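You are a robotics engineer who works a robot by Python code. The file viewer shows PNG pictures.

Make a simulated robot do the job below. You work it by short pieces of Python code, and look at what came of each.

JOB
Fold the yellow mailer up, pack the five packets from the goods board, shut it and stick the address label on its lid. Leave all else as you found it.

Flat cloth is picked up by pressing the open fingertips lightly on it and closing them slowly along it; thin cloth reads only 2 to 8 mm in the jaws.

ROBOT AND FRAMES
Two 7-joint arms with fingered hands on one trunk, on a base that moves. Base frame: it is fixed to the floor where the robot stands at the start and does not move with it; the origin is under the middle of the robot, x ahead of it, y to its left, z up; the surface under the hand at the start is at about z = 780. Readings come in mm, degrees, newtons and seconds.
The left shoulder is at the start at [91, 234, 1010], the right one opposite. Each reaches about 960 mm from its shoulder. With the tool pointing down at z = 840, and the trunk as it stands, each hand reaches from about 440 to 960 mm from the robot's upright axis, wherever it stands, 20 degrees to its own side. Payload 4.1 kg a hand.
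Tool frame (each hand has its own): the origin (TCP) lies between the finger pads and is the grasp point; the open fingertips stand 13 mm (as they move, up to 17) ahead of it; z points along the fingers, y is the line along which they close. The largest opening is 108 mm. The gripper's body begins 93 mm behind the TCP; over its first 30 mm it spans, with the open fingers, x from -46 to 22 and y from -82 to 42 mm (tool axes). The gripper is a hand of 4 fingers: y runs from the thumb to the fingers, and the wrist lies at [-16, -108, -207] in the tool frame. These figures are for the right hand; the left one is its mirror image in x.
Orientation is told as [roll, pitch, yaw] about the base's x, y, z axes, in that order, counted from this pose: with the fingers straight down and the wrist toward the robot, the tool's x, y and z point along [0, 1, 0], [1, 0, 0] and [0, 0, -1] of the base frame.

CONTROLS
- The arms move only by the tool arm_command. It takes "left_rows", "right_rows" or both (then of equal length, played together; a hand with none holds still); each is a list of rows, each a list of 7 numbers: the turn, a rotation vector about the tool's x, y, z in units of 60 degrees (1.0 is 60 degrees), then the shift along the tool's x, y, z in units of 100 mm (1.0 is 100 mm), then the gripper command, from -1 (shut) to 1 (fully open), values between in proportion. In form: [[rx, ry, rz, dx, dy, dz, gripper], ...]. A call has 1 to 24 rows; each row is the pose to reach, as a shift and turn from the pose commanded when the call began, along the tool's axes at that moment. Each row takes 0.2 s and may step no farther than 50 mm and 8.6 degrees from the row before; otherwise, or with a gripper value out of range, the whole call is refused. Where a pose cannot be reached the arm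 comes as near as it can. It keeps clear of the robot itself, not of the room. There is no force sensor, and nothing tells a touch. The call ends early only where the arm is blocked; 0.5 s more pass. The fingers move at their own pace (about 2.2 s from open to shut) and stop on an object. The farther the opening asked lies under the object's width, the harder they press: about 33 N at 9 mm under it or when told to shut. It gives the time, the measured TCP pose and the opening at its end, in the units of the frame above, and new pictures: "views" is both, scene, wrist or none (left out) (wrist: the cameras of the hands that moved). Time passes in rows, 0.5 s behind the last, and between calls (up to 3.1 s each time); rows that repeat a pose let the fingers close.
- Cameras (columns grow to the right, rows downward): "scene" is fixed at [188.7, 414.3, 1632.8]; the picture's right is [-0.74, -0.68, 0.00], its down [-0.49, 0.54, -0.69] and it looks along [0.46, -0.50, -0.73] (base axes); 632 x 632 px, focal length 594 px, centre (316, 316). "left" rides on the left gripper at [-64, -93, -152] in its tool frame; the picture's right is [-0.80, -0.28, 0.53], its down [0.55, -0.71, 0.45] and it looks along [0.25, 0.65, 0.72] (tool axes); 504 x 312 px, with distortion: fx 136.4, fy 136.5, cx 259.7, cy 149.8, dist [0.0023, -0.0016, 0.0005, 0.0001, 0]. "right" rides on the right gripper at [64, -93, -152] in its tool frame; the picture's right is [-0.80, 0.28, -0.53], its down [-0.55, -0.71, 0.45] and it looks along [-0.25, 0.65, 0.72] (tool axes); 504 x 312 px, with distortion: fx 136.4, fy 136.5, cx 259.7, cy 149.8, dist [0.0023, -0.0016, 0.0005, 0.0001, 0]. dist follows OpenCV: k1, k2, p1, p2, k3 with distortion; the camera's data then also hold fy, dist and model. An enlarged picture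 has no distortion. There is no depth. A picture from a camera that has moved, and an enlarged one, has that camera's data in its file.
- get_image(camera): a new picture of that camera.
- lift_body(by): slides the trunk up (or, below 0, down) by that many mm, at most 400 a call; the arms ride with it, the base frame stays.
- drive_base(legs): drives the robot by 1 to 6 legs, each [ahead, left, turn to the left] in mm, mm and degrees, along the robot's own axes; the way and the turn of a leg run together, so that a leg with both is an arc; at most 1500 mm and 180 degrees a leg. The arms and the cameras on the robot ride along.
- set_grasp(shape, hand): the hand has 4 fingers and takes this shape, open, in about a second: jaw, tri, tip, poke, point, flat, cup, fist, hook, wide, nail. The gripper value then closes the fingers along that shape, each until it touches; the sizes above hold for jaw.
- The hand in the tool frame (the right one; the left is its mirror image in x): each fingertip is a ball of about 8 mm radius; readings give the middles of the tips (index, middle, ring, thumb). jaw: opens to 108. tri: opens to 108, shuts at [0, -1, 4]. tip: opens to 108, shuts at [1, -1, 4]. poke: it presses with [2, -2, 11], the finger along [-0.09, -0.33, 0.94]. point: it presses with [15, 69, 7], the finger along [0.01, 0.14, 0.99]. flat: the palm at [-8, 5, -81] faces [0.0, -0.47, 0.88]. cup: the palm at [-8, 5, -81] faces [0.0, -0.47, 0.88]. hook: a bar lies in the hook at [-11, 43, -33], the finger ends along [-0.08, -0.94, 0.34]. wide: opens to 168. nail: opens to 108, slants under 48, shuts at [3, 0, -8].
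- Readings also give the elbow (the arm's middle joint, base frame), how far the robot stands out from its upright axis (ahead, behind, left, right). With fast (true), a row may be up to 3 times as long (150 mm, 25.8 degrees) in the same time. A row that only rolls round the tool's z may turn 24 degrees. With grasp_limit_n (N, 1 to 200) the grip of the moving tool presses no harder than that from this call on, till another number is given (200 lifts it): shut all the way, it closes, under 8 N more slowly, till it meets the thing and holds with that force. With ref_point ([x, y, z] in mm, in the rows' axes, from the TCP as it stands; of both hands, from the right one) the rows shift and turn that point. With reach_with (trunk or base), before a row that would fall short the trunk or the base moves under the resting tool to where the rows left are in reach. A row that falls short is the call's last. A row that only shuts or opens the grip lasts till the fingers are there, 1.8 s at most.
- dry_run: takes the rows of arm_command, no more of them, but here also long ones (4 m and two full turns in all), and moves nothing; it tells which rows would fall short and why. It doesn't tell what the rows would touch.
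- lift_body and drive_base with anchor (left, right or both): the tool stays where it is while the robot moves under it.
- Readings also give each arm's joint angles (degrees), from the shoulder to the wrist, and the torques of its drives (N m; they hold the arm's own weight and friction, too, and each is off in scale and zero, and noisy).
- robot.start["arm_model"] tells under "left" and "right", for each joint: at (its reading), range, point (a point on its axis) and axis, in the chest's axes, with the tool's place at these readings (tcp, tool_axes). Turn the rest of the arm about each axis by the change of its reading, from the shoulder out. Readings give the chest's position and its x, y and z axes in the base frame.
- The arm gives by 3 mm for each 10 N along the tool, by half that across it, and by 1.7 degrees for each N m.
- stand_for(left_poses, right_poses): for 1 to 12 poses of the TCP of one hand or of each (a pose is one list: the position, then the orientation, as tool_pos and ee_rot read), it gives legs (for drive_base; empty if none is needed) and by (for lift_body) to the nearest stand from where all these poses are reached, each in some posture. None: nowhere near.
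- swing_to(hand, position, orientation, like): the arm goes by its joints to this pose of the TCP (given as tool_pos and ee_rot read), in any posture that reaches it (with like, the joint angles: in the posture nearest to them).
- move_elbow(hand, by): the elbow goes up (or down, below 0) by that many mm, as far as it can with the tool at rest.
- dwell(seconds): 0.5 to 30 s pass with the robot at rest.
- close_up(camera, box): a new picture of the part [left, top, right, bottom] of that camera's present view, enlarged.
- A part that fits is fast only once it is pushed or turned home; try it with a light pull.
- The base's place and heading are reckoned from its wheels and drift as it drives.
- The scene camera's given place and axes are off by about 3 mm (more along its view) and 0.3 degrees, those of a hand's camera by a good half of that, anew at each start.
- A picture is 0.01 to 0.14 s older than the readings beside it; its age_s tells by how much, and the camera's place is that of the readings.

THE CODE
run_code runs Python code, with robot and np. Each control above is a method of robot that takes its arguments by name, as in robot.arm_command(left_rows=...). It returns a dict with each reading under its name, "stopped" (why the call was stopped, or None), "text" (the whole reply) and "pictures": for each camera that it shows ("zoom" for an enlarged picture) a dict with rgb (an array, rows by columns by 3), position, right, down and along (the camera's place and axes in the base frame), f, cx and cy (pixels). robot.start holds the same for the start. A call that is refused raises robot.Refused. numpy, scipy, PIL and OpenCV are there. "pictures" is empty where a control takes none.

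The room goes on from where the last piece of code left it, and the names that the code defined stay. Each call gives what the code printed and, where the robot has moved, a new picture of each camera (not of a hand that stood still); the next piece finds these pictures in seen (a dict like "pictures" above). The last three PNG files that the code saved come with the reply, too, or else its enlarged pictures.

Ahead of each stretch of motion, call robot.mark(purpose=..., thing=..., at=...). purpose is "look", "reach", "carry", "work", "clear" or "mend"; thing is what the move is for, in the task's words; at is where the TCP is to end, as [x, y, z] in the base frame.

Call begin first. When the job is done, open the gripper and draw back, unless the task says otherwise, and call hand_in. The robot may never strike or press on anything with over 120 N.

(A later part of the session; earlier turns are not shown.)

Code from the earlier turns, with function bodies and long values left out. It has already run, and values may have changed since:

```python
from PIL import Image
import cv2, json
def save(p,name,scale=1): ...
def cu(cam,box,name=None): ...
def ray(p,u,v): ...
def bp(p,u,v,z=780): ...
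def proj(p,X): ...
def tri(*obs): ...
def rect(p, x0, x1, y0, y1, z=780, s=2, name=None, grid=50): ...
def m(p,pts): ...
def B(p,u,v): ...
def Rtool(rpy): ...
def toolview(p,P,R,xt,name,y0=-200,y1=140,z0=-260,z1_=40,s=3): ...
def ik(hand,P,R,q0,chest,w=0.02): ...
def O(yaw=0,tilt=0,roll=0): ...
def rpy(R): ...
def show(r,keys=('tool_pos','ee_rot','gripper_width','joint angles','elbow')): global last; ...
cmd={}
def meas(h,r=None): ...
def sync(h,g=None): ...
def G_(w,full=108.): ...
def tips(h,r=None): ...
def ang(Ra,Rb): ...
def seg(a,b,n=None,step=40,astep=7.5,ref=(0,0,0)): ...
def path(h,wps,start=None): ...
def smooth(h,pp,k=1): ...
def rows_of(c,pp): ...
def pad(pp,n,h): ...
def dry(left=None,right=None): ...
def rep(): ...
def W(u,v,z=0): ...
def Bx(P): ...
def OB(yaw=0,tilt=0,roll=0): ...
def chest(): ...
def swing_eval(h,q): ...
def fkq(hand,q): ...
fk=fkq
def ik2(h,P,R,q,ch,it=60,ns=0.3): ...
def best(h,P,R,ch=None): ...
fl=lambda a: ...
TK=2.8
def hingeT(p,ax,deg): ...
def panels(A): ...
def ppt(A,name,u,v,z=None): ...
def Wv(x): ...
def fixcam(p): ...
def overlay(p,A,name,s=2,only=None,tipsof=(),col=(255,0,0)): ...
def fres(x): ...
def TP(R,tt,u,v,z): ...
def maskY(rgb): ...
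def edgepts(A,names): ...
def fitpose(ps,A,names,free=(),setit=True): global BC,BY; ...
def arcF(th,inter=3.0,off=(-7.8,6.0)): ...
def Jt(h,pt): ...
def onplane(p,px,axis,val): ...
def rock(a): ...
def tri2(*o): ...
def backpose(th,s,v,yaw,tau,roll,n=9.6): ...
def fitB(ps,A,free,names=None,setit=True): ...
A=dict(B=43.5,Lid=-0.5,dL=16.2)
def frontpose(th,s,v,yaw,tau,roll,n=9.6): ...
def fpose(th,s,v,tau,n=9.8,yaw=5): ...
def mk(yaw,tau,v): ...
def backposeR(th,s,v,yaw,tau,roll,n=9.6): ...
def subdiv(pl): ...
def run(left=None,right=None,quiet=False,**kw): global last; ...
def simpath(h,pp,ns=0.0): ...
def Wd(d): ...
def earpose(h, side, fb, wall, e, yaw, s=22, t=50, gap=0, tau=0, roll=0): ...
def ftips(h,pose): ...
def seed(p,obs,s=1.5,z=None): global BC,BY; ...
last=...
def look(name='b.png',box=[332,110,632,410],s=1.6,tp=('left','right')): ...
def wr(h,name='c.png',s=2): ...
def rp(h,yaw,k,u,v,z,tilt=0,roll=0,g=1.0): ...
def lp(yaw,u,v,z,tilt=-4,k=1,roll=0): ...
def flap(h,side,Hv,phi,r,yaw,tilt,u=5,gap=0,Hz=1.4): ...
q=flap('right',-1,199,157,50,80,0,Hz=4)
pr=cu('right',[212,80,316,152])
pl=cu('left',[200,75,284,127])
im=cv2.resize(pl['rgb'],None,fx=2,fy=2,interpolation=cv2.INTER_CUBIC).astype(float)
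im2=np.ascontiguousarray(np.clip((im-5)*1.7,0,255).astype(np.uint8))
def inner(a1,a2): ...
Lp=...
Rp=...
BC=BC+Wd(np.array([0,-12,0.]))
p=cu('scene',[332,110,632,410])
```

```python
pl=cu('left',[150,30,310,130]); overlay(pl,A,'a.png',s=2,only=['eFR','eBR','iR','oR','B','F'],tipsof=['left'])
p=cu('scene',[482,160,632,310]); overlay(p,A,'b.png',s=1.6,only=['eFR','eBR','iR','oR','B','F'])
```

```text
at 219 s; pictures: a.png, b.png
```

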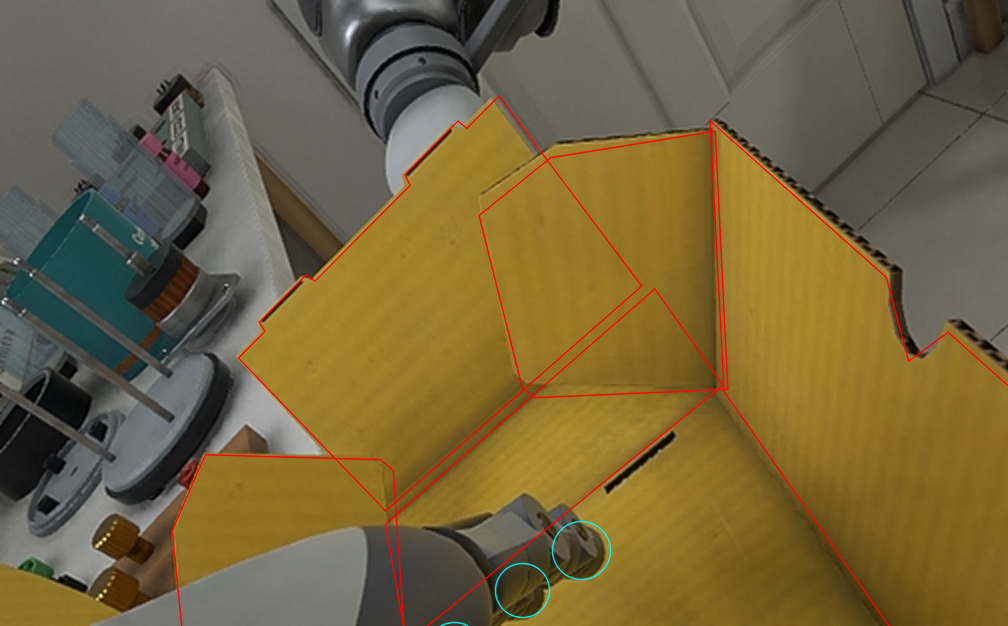

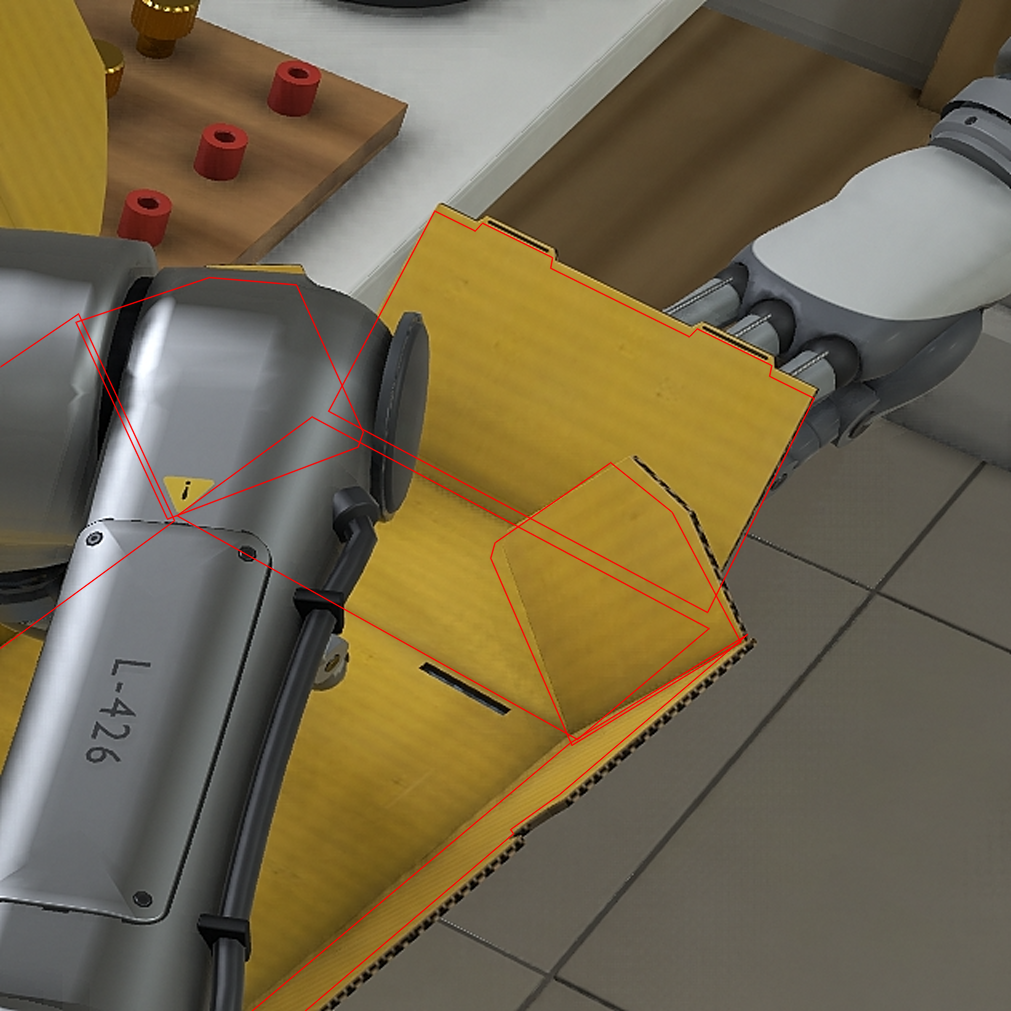

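```python
A.update(eFR=61,eBR=62,F=61)
Lp=path('left',[tuple(lp(-90,2,-30,22)),(*lp(-90,2,-26,-8),dict(n=2)),(*lp(-90,2,-26,-8),dict(n=1))])
q0=flap('right',-1,117.3,0,68,76,20,gap=6)
Rp=path('right',[(*q0,dict(n=4))]); print(ftips('right',q0).round(0))
robot.mark(purpose='work',thing='right outer side wall: fold it up',at=flap('right',-1,117.3,115,58,80,5)[0].round().tolist())
sw=[flap('right',-1,117.3,ph,r,yw,ti) for ph,r,yw,ti in ((6,68,76,20),(22,66,76,20),(45,63,77,18),(70,60,78,14))]
Rp+=path('right',[tuple(q) for q in sw],start=Rp[-1])
run(left=Lp,right=Rp)
A['oR']=70;A['eFR']=A['eBR']=80
p=cu('scene',[482,160,632,310]); overlay(p,A,'b.png',s=1.6,only=['eFR','eBR','iR','oR','B','F'],tipsof=['right'])
pl=cu('left',[150,20,310,120]); overlay(pl,A,'a.png',s=2,only=['eFR','eBR','iR','oR','B','F'],tipsof=['left'])
print(Bx(tips('left')).round(0),Bx(tips('right')).round(0))
```

```text
[[ -21. -190.  -15.]
 [   5. -185.  -16.]
 [  25. -201.  -14.]
 [ -34. -238.  -29.]]
t 220.8
  left [ 521.3 -429.4  764.2] [  0.5   1.  -94.6] err [ 1.7 -3.6  5. ] 3.0 w 0.3 q [ 54.  32. -52.  97.  80. -70. -31.] elb [321. -61. 946.]
     tips tool [[-12.4, 103.7, -26.1], [11.7, 117.7, -25.0], [35.4, 105.1, -24.8], [-14.5, 52.7, -29.0]]
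  right [ 476.  -761.2  785.4] [ -0.5 -13.8  73.7] err [ 1.6 -0.5 -0.9] 0.5 w 103.8 q [  67.   81. -106.   93.   -6.   38.   65.] elb [  175. -1005.  1143.]
     tips tool [[12.4, 104.0, -26.5], [-12.4, 112.4, -17.5], [-34.6, 104.6, -26.1], [14.2, 52.4, -29.3]]
[[-20. -18.   9.]
 [  4. -32.   7.]
 [ 28. -19.   8.]
 [-22.  33.  12.]] [[ -20. -153.   56.]
 [   7. -148.   50.]
 [  26. -162.   56.]
 [ -32. -202.   46.]]
at 221 s; pictures: scene, right, left, b.png, a.png
```

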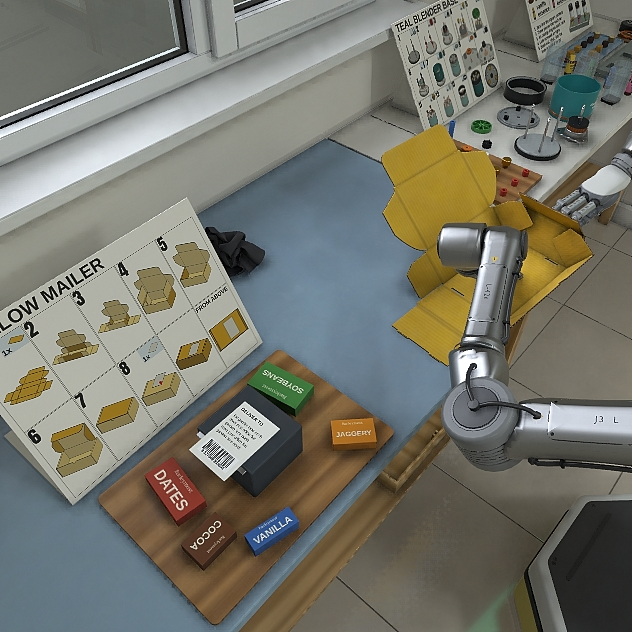

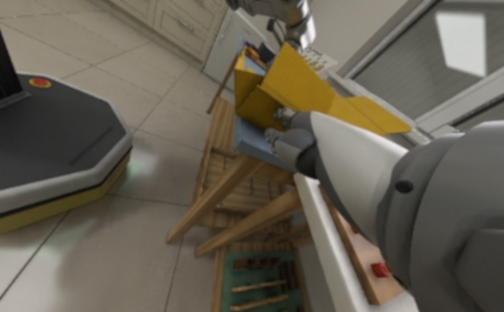

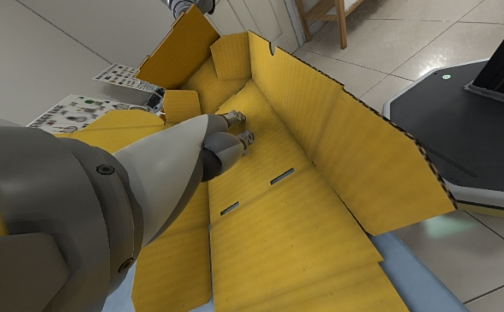

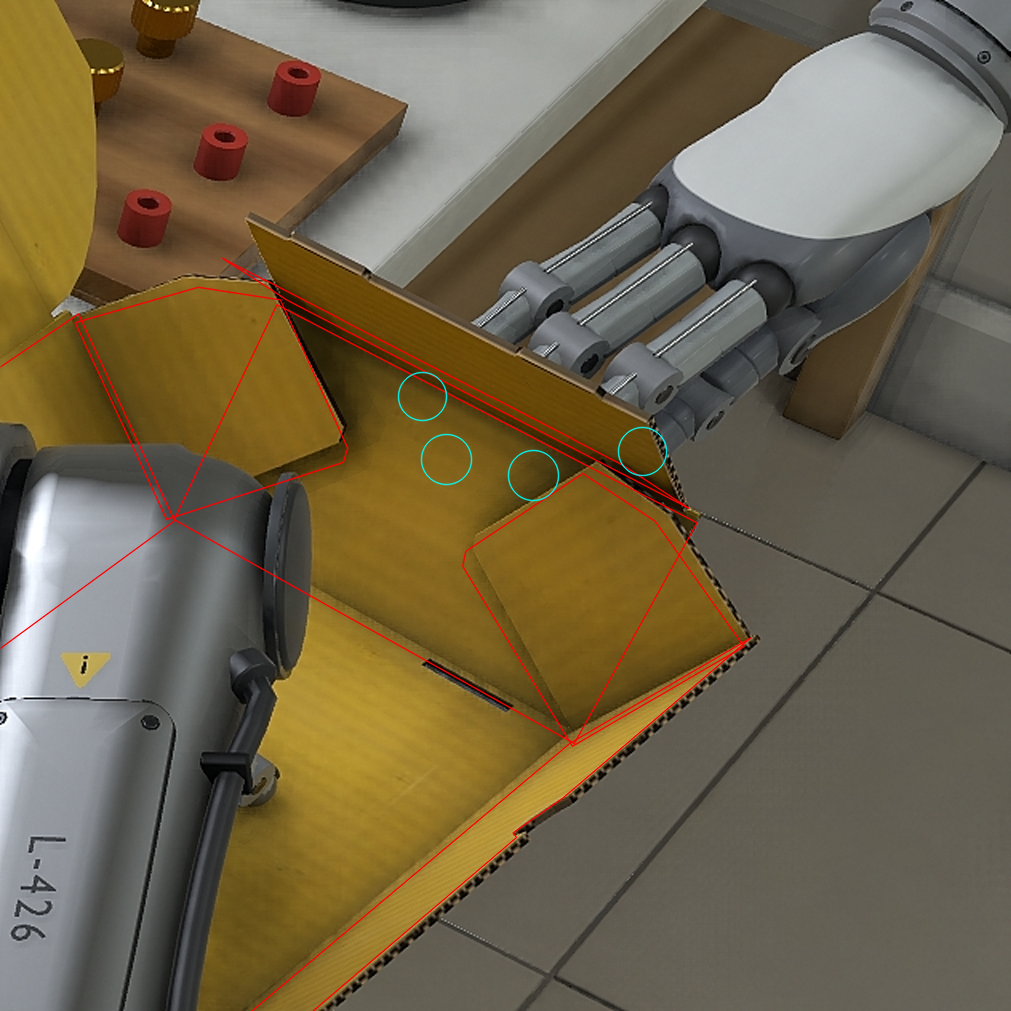

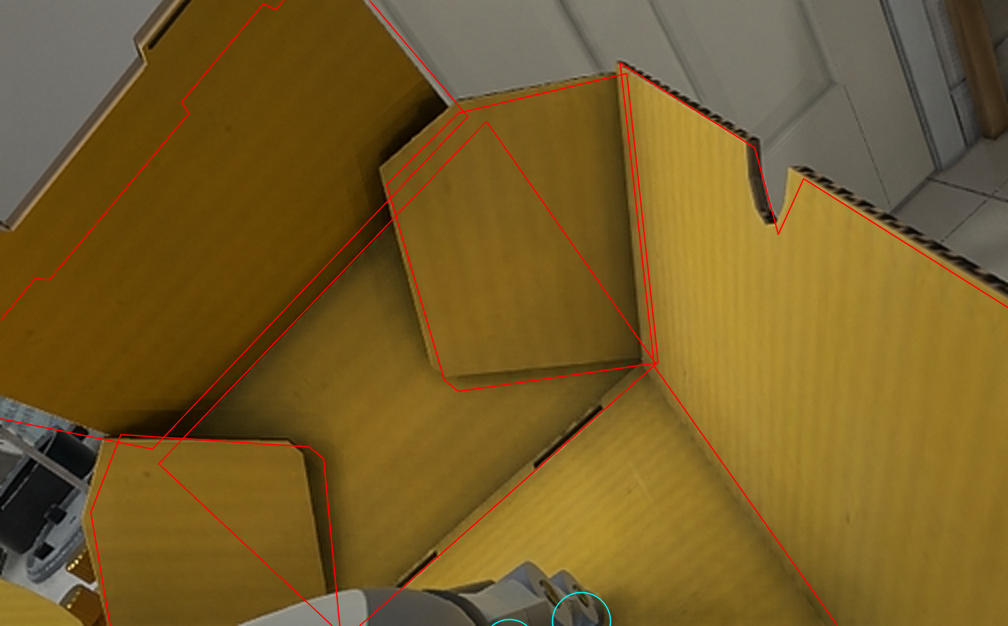

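```python
sw=[flap('right',-1,117.3,ph,r,yw,ti) for ph,r,yw,ti in ((90,60,80,11),(108,60,82,8))]
run(right=path('right',[(*q,dict(n=2)) for q in sw]))
A['oR']=105;A['eFR']=A['eBR']=115;A['iR']=64
p=cu('scene',[482,160,632,310]); overlay(p,A,'b.png',s=1.6,only=['eFR','eBR','iR','oR','B','F'],tipsof=['right'])
pl=cu('left',[150,20,310,120]); overlay(pl,A,'a.png',s=2,only=['eFR','eBR','iR','oR','B','F'],tipsof=['left'])
print(Bx(tips('left')).round(0),Bx(tips('right')).round(0))
```

```text
t 222.1
  left [ 520.2 -429.9  765.3] [  0.8   0.6 -94.4] err [ 0.6 -4.1  6.1] 3.5 w 103.5 q [ 54.  32. -52.  97.  80. -69. -31.] elb [320. -63. 943.]
     tips tool [[-12.3, 102.2, -24.0], [11.4, 115.2, -23.0], [35.0, 105.5, -23.8], [-14.5, 52.7, -29.0]]
  right [ 483.9 -732.7  806.1] [-0.3 -8.1 77.7] err [ 0.4 -3.9  1.5] 0.3 w 103.8 q [  78.   78. -113.   94.  -14.   37.   75.] elb [ 204. -984. 1173.]
     tips tool [[12.4, 104.0, -26.5], [-11.1, 115.9, -20.9], [-34.6, 104.6, -26.1], [14.2, 52.4, -29.3]]
[[-21. -17.   8.]
 [  3. -30.   7.]
 [ 26. -20.   9.]
 [-23.  33.  14.]] [[ -20. -119.   67.]
 [   5. -110.   63.]
 [  27. -125.   67.]
 [ -29. -170.   63.]]
at 222 s; pictures: scene, right, left, b.png, a.png
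```

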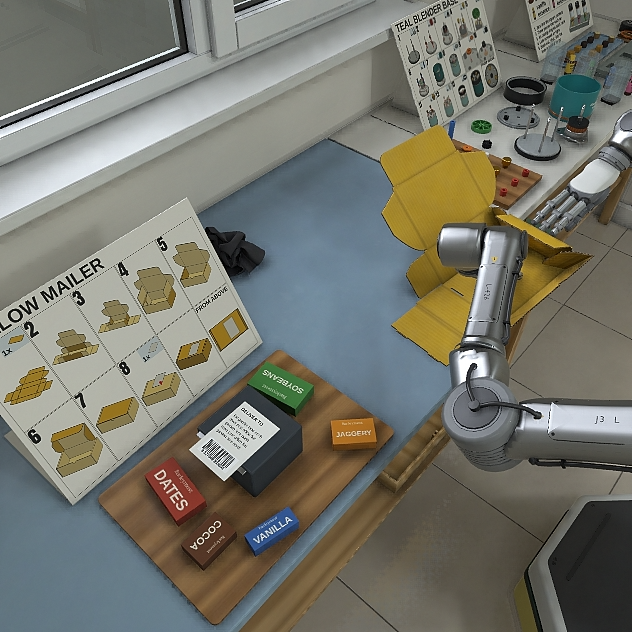

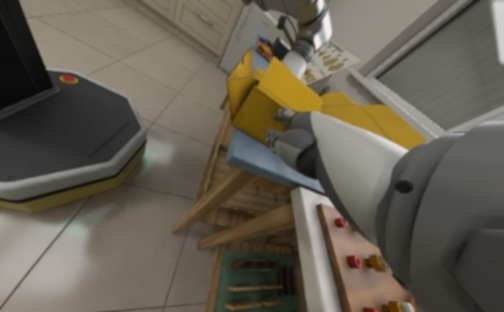

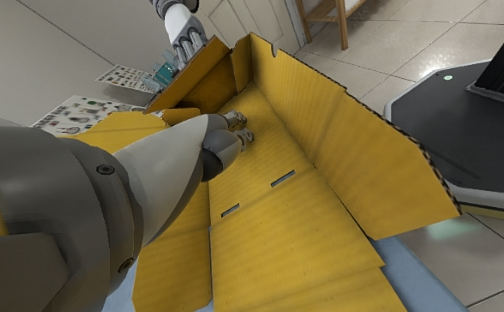

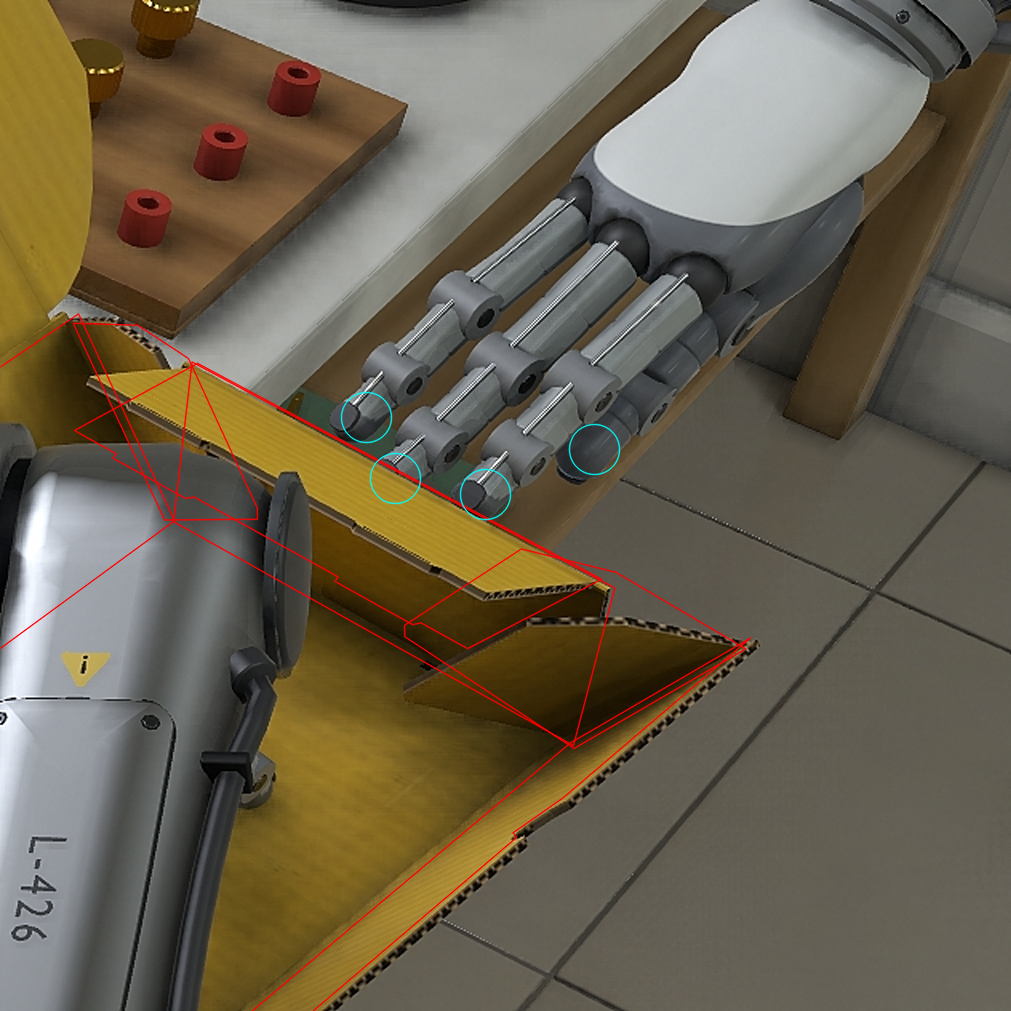

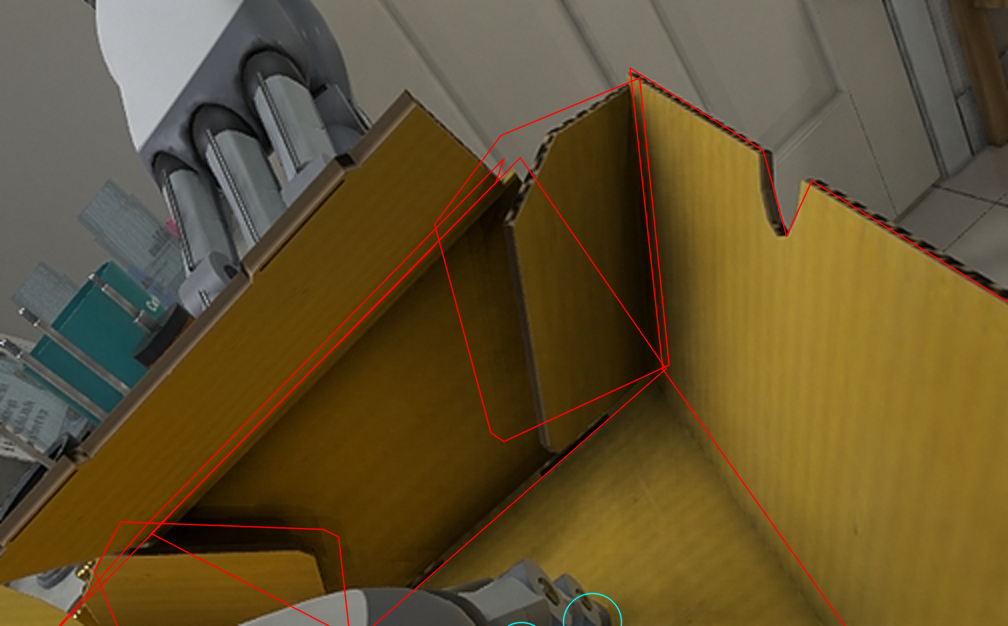

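```python
q=flap('right',-1,117.3,124,58,83,5)
run(right=path('right',[(*q,dict(n=3))]))
A['oR']=120;A['eFR']=A['eBR']=138;A['iR']=45
p=cu('scene',[482,160,632,310]); overlay(p,A,'b.png',s=1.6,only=['eFR','eBR','iR','oR','B','F'],tipsof=['right'])
pl=cu('left',[150,20,310,120]); overlay(pl,A,'a.png',s=2,only=['eFR','eBR','iR','oR','B','F'],tipsof=['left'])
print(Bx(tips('left')).round(0),Bx(tips('right')).round(0))
```

```text
t 223.2
  left [ 519.8 -430.1  766.6] [  0.8   0.2 -94.4] err [ 0.2 -4.3  7.4] 3.9 w 0.0 q [ 54.  32. -52.  97.  80. -69. -31.] elb [318. -60. 943.]
     tips tool [[-11.3, 101.9, -22.8], [12.0, 115.1, -21.3], [34.4, 105.9, -28.0], [-14.4, 54.5, -29.6]]
  right [ 489.6 -719.4  806.5] [-0.3 -5.8 78.7] err [ 3.5 -3.3  2.7] 0.9 w 103.8 q [  81.   76. -115.   94.  -16.   36.   78.] elb [ 217. -974. 1174.]
     tips tool [[12.4, 104.0, -26.5], [-10.6, 116.1, -24.2], [-34.6, 104.6, -26.1], [14.2, 52.4, -29.3]]
[[-20. -17.   9.]
 [  3. -30.   8.]
 [ 25. -20.  15.]
 [-24.  31.  16.]] [[ -17. -104.   64.]
 [   7.  -94.   63.]
 [  30. -109.   63.]
 [ -25. -155.   61.]]
at 223 s; pictures: scene, right, left, b.png, a.png
```

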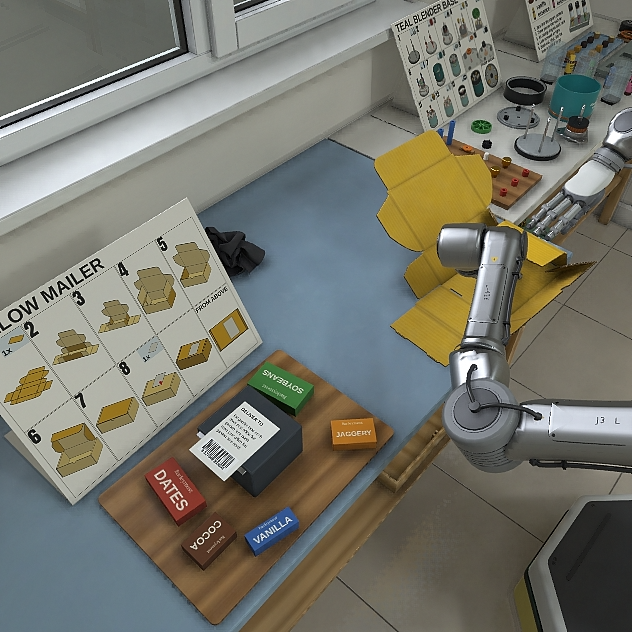

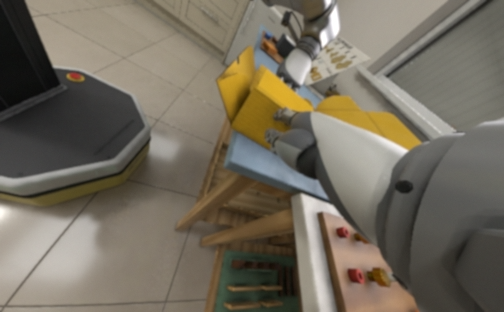

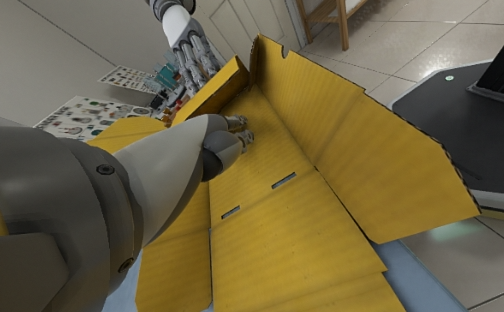

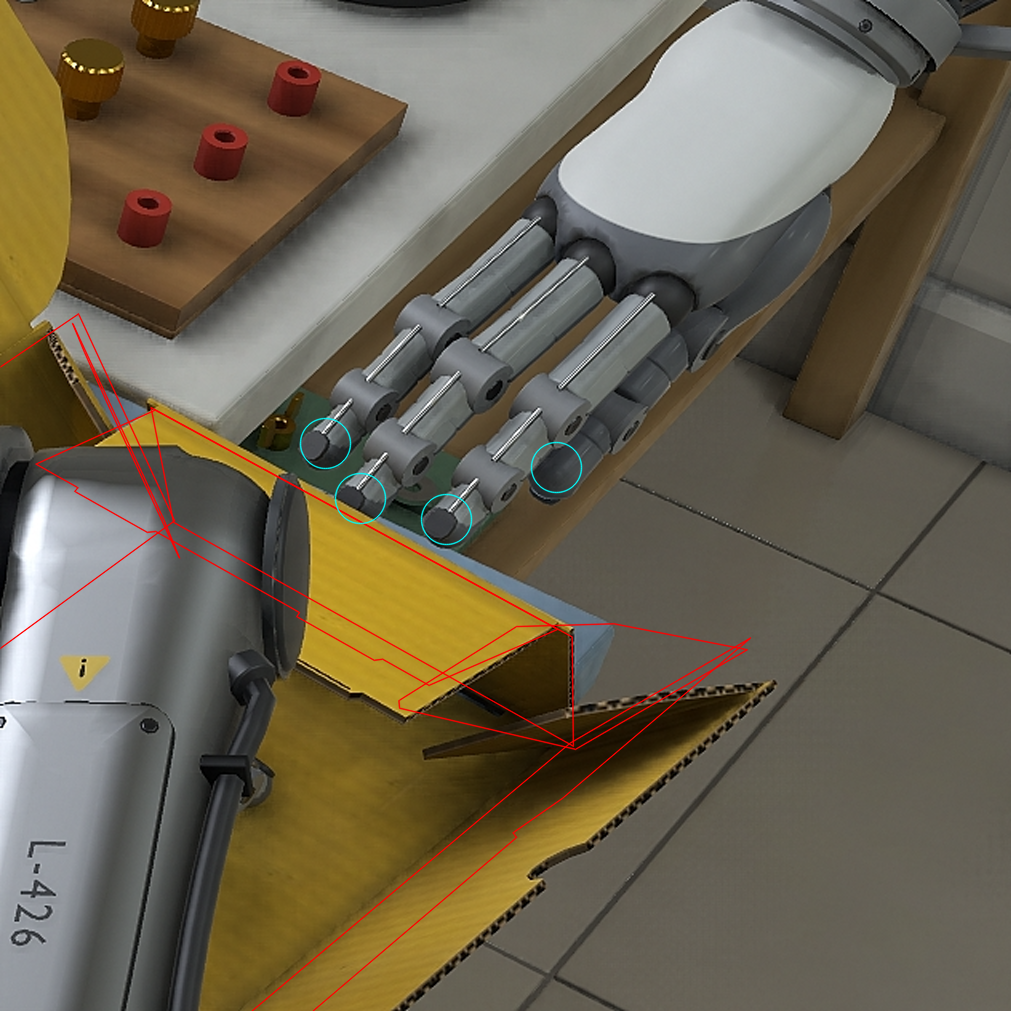

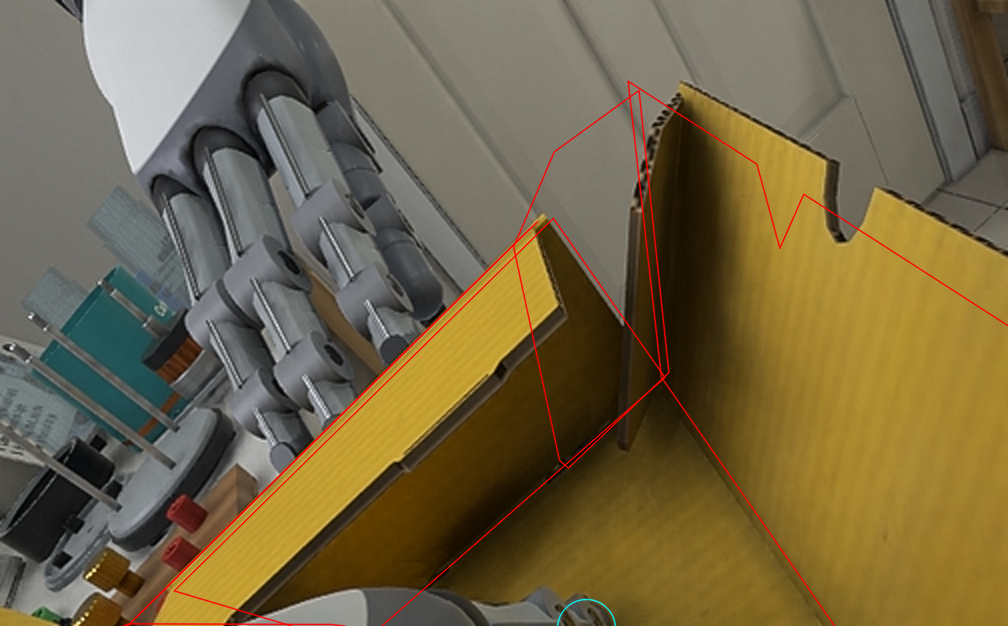

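```python
Rp=smooth('right',path('right',[tuple(rp('right',80,1,3,-135,62,tilt=8)),tuple(rp('right',74,1,-5,-185,62,tilt=6)),tuple(rp('right',60,1,-45,-215,105,tilt=3))]),1)
robot.mark(purpose='clear',thing='right side wall of the mailer',at=Rp[-1][0].round().tolist())
run(right=Rp,quiet=True)
last=robot.set_grasp(shape='jaw',hand='right'); sync('right',1.0); rep()
A.update(oR=60,iR=62,eFR=72,eBR=72,F=58,B=44)
p=cu('scene',[332,110,632,410]); fitB([p],A,['B']); overlay(p,A,'b.png',s=1.6,tipsof=['left','right'])
pl=cu('left',[150,20,310,120]); overlay(pl,A,'a.png',s=2,only=['eFR','eBR','iR','oR','B','F'],tipsof=['left'])
print(Bx(meas('right')[0]).round(0))
```

```text
t 226.1
  left [ 520.3 -429.7  766.8] [  0.8   0.3 -94.4] err [ 0.7 -3.9  7.6] 3.8 w 0.0 q [ 54.  32. -52.  97.  80. -69. -31.] elb [321. -61. 942.]
     tips tool [[-13.1, 104.5, -27.2], [11.2, 115.2, -20.9], [34.9, 104.6, -25.5], [-14.4, 54.5, -29.6]]
  right [ 391.  -815.2  857.7] [-0.3 -3.1 56.1] err [0. 0. 0.] 0.0 w 106.5 q [  86.  102. -121.  112.  -30.   27.   99.] elb [   65. -1025.  1223.]
     tips tool [[8.1, 64.5, 2.7], [-8.5, 63.3, 3.3], [-27.7, 66.2, -1.1], [-6.7, -56.6, 3.0]]
fit [522.51, -514.69, -4.67, 38.35] inliers 201 of 508
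[-107. -310.   78.]
at 226 s; pictures: scene, right, b.png, a.png
```

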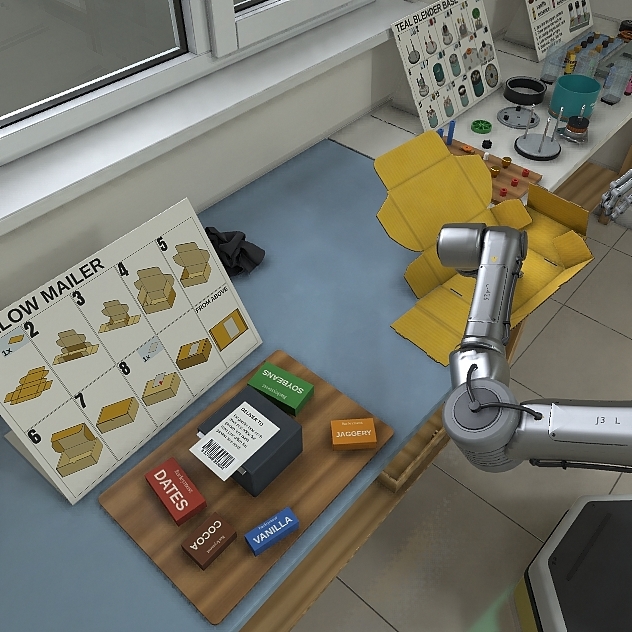

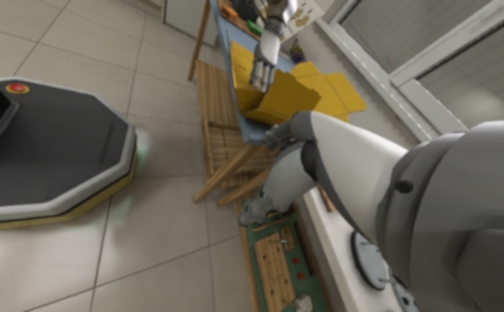

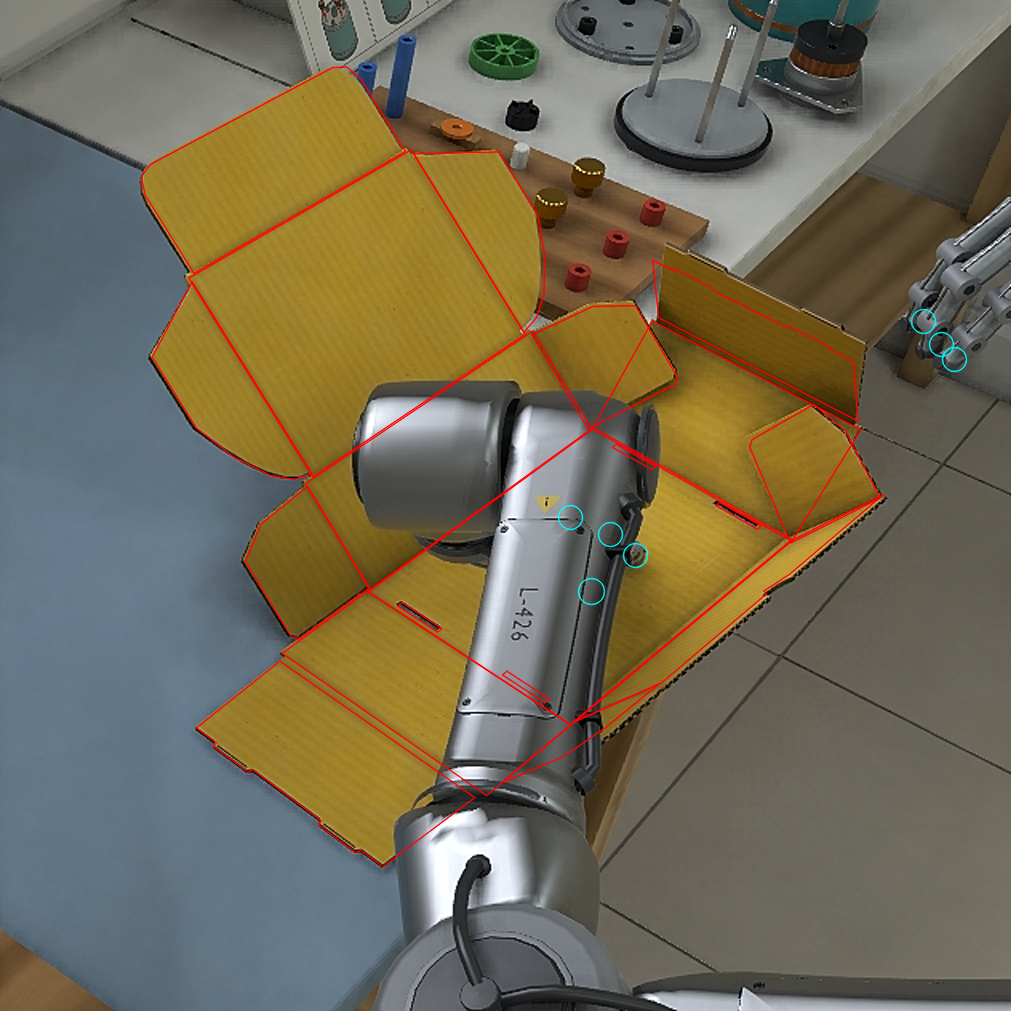

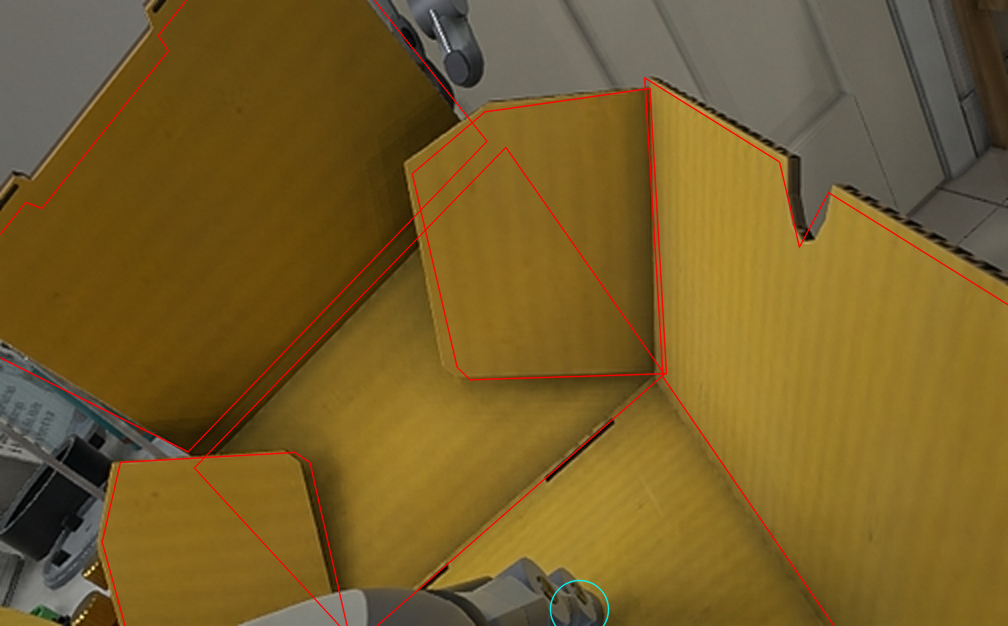

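```python
A.update(oR=58,iR=56,eFR=70,eBR=72,F=57)
def gw(w): return w/54.-1   # jaw opening -> gripper value
wps=[(W(-150,-190,118),OB(32,0),gw(70)),(W(-130,-80,112),OB(8,0),gw(46)),(W(-108,-38,92),OB(0,0),gw(42)),(W(-107,-36,58),OB(0,0),gw(42))]
Rp=smooth('right',path('right',wps),1)
Rq=path('right',[(W(-92,-36,59),OB(0,0),gw(30),dict(n=2)),(W(-77,-36,60),OB(0,0),gw(12),dict(n=3)),(W(-77,-36,60),OB(0,0),-1,dict(n=2))],start=Rp[-1])
print(len(Rp)); dry(right=Rp+Rq); print(simpath('right',Rp+Rq))
```

```text
11
right hand would fall short: row 4, 5, 6, 7, 8, 9, 10, 11, 12, 13, 14, 15, 16, 17, 18 (row 4: joint 6, 7 at its end (1 is at the shoulder); short by 14.0 mm and 3.0 degrees; another posture of the arm reaches the last pose; with reach_with the robot looks for a place from which the rows are in reach)
right fingertips at the last pose, as now bent (base frame): [[506.0, -541.0, 836.0], [504.0, -559.0, 835.0], [505.0, -578.0, 841.0], [384.0, -547.0, 837.0]]
[[   93.   103.  -125.   117.   -46.    22.   122.     0.    62. -1025.
   1230.]
 [  104.   101.  -130.   121.   -69.    20.   155.     0.    71. -1019.
   1243.]
 [  111.    98.  -130.   127.   -93.    24.   172.    70.    89. -1010.
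   1260.]
 [  101.    95.  -110.   132.  -107.    35.   172.   168.   118. -1004.
   1255.]
 [   86.    88.   -86.   134.  -113.    50.   172.   226.   159.  -997.
   1226.]
 [   68.    78.   -60.   134.  -117.    69.   172.   251.   205.  -987.
   1158.]
 [   45.    55.   -26.   134.  -126.    99.   172.   224.   238.  -937.
    992.]
 [   27.     3.     8.   144.  -164.   115.   172.   112.   191.  -673.
    782.]
 [   25.    -0.     3.   144.  -164.   115.   172.   131.   180.  -651.
    776.]
 [   22.    -1.    -1.   143.  -164.   115.   172.   145.   161.  -643.
    767.]
 [   18.    -2.    -2.   141.  -164.   115.   172.   142.   132.  -644.
    754.]
 [   18.    -1.    -2.   140.  -164.   115.   172.   140.   138.  -645.
    756.]
 [   19.    -1.    -1.   138.  -164.   115.   172.   138.   143.  -647.
    758.]
 [   20.    -1.    -1.   137.  -164.   115.   172.   137.   147.  -648.
    760.]
 [   20.    -1.    -1.   136.  -164.   115.   172.   135.   151.  -649.
    761.]
 [   21.    -1.    -1.   136.  -164.   115.   172.   134.   154.  -650.
    763.]
 [   21.    -1.    -1.   136.  -164.   115.   172.   134.   154.  -650.
    763.]
 [   21.    -1.    -1.   136.  -164.   115.   172.   134.   154.  -650.
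    763.]]
at 226 s; pictures: scene
```

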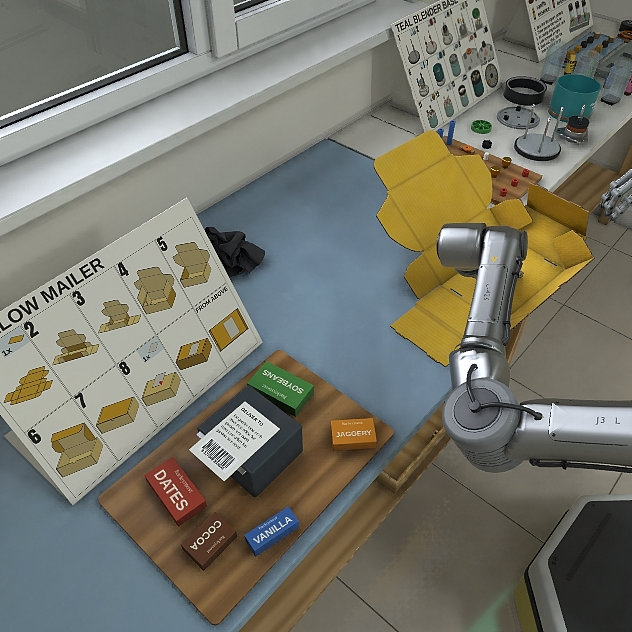

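```python
def swingsim(h,P,R,like,n=8):
    q0=np.array(last[h+'_joint angles'],float); q,e,mg,pts=ik2(h,P,R,like,chest(),it=40,ns=0.05); print('q',q.round(0),round(float(e),1),round(float(mg),1),'elb',pts[3].round(0))
    for t in np.linspace(0,1,n+1):
        p,r,pts,ax=fk(h,q0+(q-q0)*t); print(round(t,2),Bx(p+chest()).round(0),np.round(rpy(r),0),'wr',Bx(pts[5]+chest()).round(0))
    return q
Pp,Rr=W(-118,-40,122),OB(0,0)
q=swingsim('right',Pp,Rr,[75,55,-90,138,25,-90,110])
def simfrom(h,q,pp):
    out=[]
    for P,R,g in pp:
        q,e,mg,pts=ik2(h,P,R,q,chest(),it=12,ns=0); out.append(np.r_[q,e,pts[3]])
    return np.array(out).round(0)
print(simfrom('right',q,Rp[-2:]+Rq[::3]))
```

```text
q [ 79.  58. -86. 144.  45. -94. 114.] 40.6 0.0 elb [ 310. -894. 1143.]
0.0 [-102. -306.   77.] [-1. -3. 57.] wr [-147. -418.  278.]
0.12 [ -47. -239.  107.] [ -2. -12.  48.] wr [-128. -364.  287.]
0.25 [  -8. -182.  133.] [  1. -19.  39.] wr [-118. -311.  295.]
0.38 [  16. -136.  150.] [  5. -22.  27.] wr [-115. -259.  301.]
0.5 [  23. -101.  157.] [ 10. -21.  16.] wr [-119. -210.  306.]
0.62 [ 16. -74. 152.] [ 12. -17.   7.] wr [-130. -165.  311.]
0.75 [ -7. -57. 141.] [ 11. -11.  -0.] wr [-147. -123.  316.]
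0.88 [-41. -49. 128.] [ 7. -6. -6.] wr [-170.  -86.  321.]
1.0 [-83. -51. 121.] [ -1.  -1. -10.] wr [-197.  -55.  325.]
[[  75.   57.  -89.  144.   37.  -92.  113.   19.  308. -897. 1115.]
 [  72.   55.  -91.  143.   33.  -92.  114.    0.  314. -887. 1093.]
 [  73.   55.  -91.  142.   34.  -91.  113.    0.  314. -888. 1095.]
 [  73.   55.  -90.  140.   35.  -88.  111.    0.  313. -888. 1099.]
 [  73.   55.  -90.  139.   35.  -88.  111.    0.  314. -888. 1100.]]
at 226 s; pictures: none, as the robot has not moved
```

```python
Pp,Rr=W(-135,-50,175),OB(5,-20)
q=swingsim('right',Pp,Rr,[85,60,-100,135,20,-75,110])
st=[Pp,Rr,1.0]
wps=[(W(-114,-38,100),OB(0,-14),gw(46)),(W(-108,-36,58),OB(0,-8),gw(42))]
Rp=path('right',wps,start=st)
Rq=path('right',[(W(-92,-36,59),OB(0,-4),gw(30),dict(n=2)),(W(-77,-36,60),OB(0,0),gw(12),dict(n=3)),(W(-77,-36,60),OB(0,0),-1,dict(n=2))],start=Rp[-1])
print(simfrom('right',q,Rp+Rq))
```

```text
q [103.  66. -93. 142.  82. -72.  98.] 0.0 2.2 elb [ 275. -894. 1273.]
0.0 [-102. -306.   77.] [-1. -3. 57.] wr [-147. -418.  278.]
0.12 [ -42. -237.  130.] [  0. -14.  48.] wr [-122. -370.  305.]
0.25 [   0. -181.  177.] [  5. -21.  38.] wr [-105. -323.  330.]
0.38 [  24. -137.  208.] [ 11. -22.  27.] wr [ -96. -277.  352.]
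0.5 [  30. -100.  222.] [ 17. -19.  17.] wr [ -95. -231.  371.]
0.62 [ 15. -71. 219.] [ 19. -11.  10.] wr [-101. -186.  386.]
0.75 [-19. -49. 205.] [17. -1.  6.] wr [-115. -143.  397.]
0.88 [-71. -41. 187.] [10. 10.  3.] wr [-136. -104.  404.]
1.0 [-135.  -50.  175.] [-0. 20.  0.] wr [-164.  -69.  407.]
[[  98.   63.  -96.  142.   71.  -72.  105.    0.  293. -886. 1247.]
 [  94.   60.  -99.  141.   61.  -74.  112.    0.  310. -877. 1218.]
 [  91.   58. -101.  141.   53.  -75.  115.    0.  316. -875. 1198.]
 [  88.   56. -104.  141.   45.  -77.  118.    0.  322. -872. 1177.]
 [  87.   56. -104.  140.   43.  -78.  118.    0.  323. -872. 1175.]
 [  87.   56. -104.  140.   40.  -78.  119.    0.  323. -872. 1172.]
 [  87.   56. -105.  140.   39.  -79.  119.    0.  323. -872. 1170.]
 [  87.   56. -105.  139.   37.  -79.  119.    0.  324. -871. 1168.]
 [  86.   56. -105.  139.   35.  -79.  120.    0.  324. -871. 1167.]
 [  86.   56. -105.  139.   35.  -79.  120.    0.  324. -871. 1167.]
 [  86.   56. -105.  139.   35.  -79.  120.    0.  324. -871. 1167.]]
at 226 s; pictures: none, as the robot has not moved
```

```python
robot.mark(purpose='reach',thing='front wall of the mailer',at=W(-108,-36,58).round().tolist())
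last=robot.swing_to(hand='right',position=Pp.tolist(),orientation=list(map(float,rpy(Rr))),like=q.tolist()); print(last['stopped']); cmd['right']=[Pp,Rr,1.0]; rep()
wps=[(W(-120,-42,128),OB(2,-16),gw(46),dict(n=3)),(W(-113,-38,92),OB(0,-13),gw(42),dict(n=2)),(W(-108,-36,58),OB(0,-8),gw(42),dict(n=2))]
Rp=path('right',wps); dry(right=Rp)
run(right=Rp)
print(Bx(tips('right')).round(0))
p=look()
```

```text
None
t 229.3
  left [ 520.2 -429.4  766. ] [  0.8   0.5 -94.5] err [ 0.6 -3.6  6.8] 3.6 w 0.0 q [ 54.  32. -53.  97.  81. -68. -31.] elb [325. -59. 951.]
     tips tool [[-13.1, 104.5, -27.2], [12.1, 116.0, -22.0], [34.9, 104.6, -25.5], [-14.4, 54.5, -29.6]]
  right [ 383.6 -553.1  954.8] [-0.  19.8  0.5] err [-0.3  0.4  0. ] 0.3 w 104.9 q [101.  65. -90. 142.  82. -74.  98.] elb [ 274. -896. 1265.]
     tips tool [[8.5, 61.7, 4.5], [-10.3, 61.2, 3.8], [-28.1, 61.4, 0.2], [-6.9, -61.1, 1.8]]
every row is in reach
right fingertips at the last pose, as now bent (base frame): [[472.0, -538.0, 825.0], [472.0, -557.0, 825.0], [471.0, -575.0, 829.0], [351.0, -544.0, 844.0]]
t 231.2
  left [ 520.4 -429.2  766.3] [  0.8   0.2 -94.5] err [ 0.8 -3.4  7.1] 3.9 w 0.0 q [ 55.  32. -53.  98.  81. -68. -31.] elb [320. -60. 946.]
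     tips tool [[-13.1, 104.5, -27.2], [10.3, 115.3, -21.3], [34.9, 104.6, -25.5], [-14.4, 54.5, -29.6]]
  right [ 411.6 -541.1  837.4] [ 0.2  8.1 -4.7] err [-0.3  0.7 -0.4] 0.2 w 43.3 q [  86.   56. -100.  141.   46.  -78.  116.] elb [ 316. -878. 1166.]
     tips tool [[8.8, 28.2, 3.6], [-10.5, 28.6, 3.9], [-27.7, 28.7, -0.3], [-1.8, -29.2, 3.4]]
[[ -81.  -27.   50.]
 [ -81.  -46.   50.]
 [ -80.  -63.   54.]
 [-138.  -37.   58.]]
at 231 s; pictures: scene, right, b.png
```

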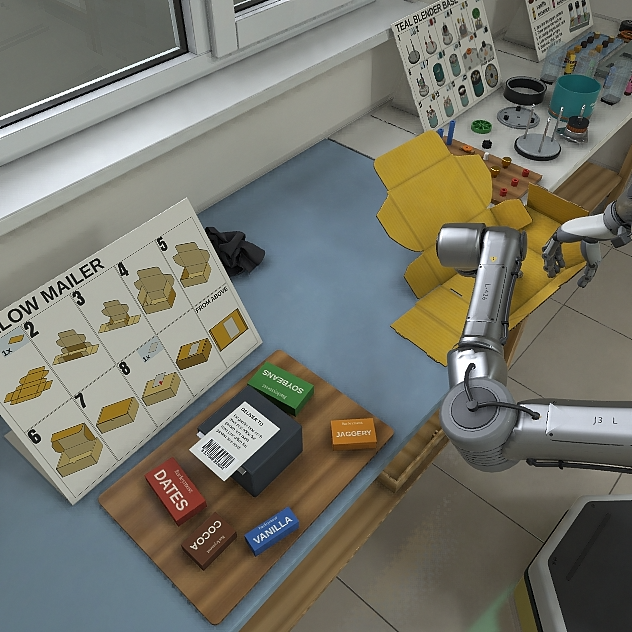

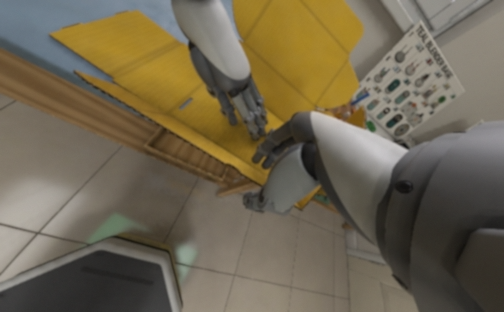

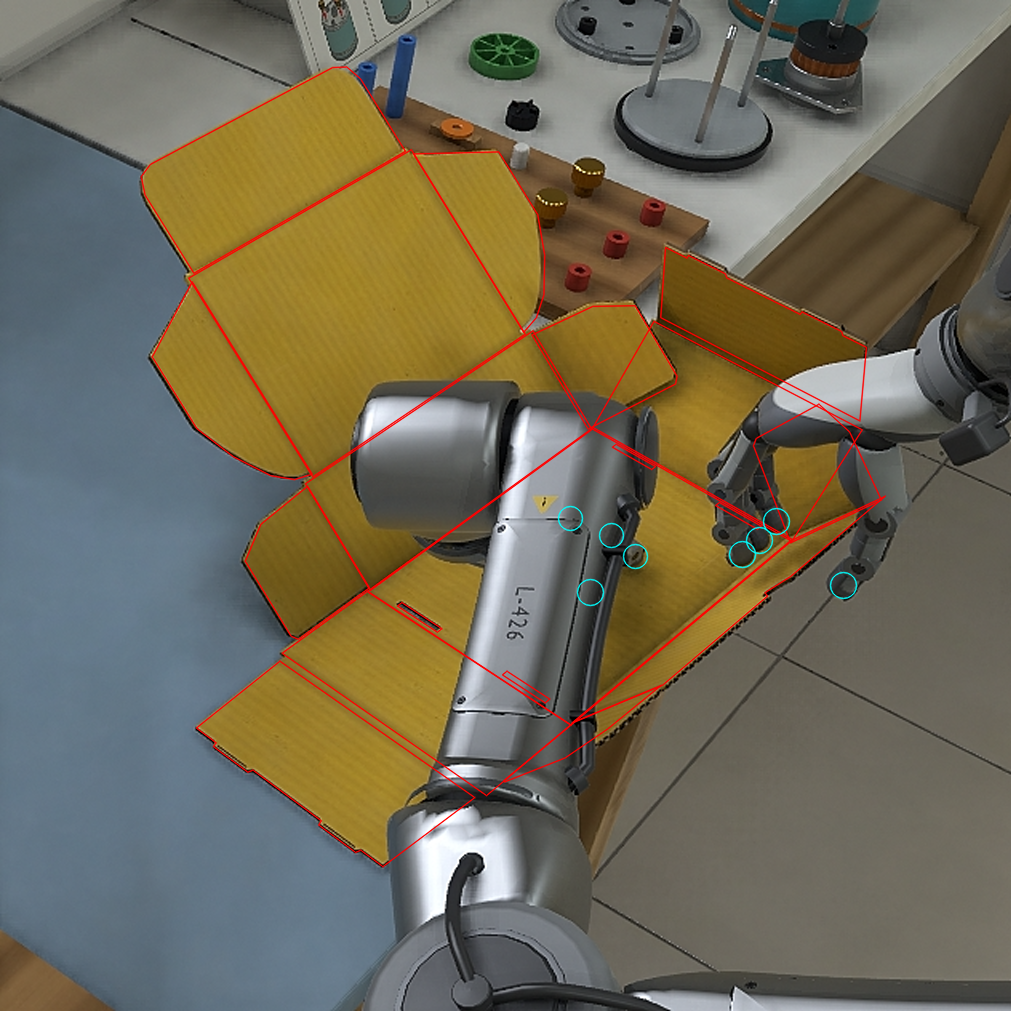

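```python
robot.mark(purpose='work',thing='front wall: hold it upright',at=W(-77.5,-36,60).round().tolist())
Rq=path('right',[(W(-92,-36,57),OB(0,-4),gw(28),dict(n=2)),(W(-78,-36,59),OB(0,0),gw(12),dict(n=3)),(W(-77.5,-36,59),OB(0,0),-1,dict(n=2))])
run(right=Rq,grasp_limit_n=12)
A.update(F=88,eFR=87)
print(Bx(tips('right')).round(1))
p=cu('scene',[482,160,632,310]); overlay(p,A,'b.png',s=1.6,only=['eFR','eBR','iR','oR','B','F'],tipsof=['right'])
pl=cu('left',[150,20,310,120]); overlay(pl,A,'a.png',s=2,only=['eFR','eBR','iR','oR','B','F'],tipsof=['left'])
```

```text
t 233.9
  left [ 520.2 -429.5  766.4] [  0.8   0.2 -94.5] err [ 0.6 -3.7  7.2] 3.9 w 0.0 q [ 55.  32. -53.  98.  81. -68. -31.] elb [320. -60. 946.]
     tips tool [[-13.1, 104.5, -27.2], [11.7, 115.4, -20.8], [34.9, 104.6, -25.5], [-14.0, 52.5, -30.6]]
  right [ 442.  -544.4  839.7] [-0.1  0.1 -4.6] err [-0.3 -0.1  0.9] 0.2 w 9.7 q [  84.   56. -102.  139.   36.  -81.  117.] elb [ 319. -878. 1151.]
     tips tool [[8.0, 7.1, 2.6], [-10.4, 8.6, 2.3], [-28.1, 7.1, 0.7], [0.4, -8.1, 0.3]]
[[-70.7 -28.2  57.3]
 [-69.2 -46.6  57.6]
 [-70.7 -64.3  59.2]
 [-85.9 -35.8  59.6]]
at 234 s; pictures: scene, right, b.png, a.png
```

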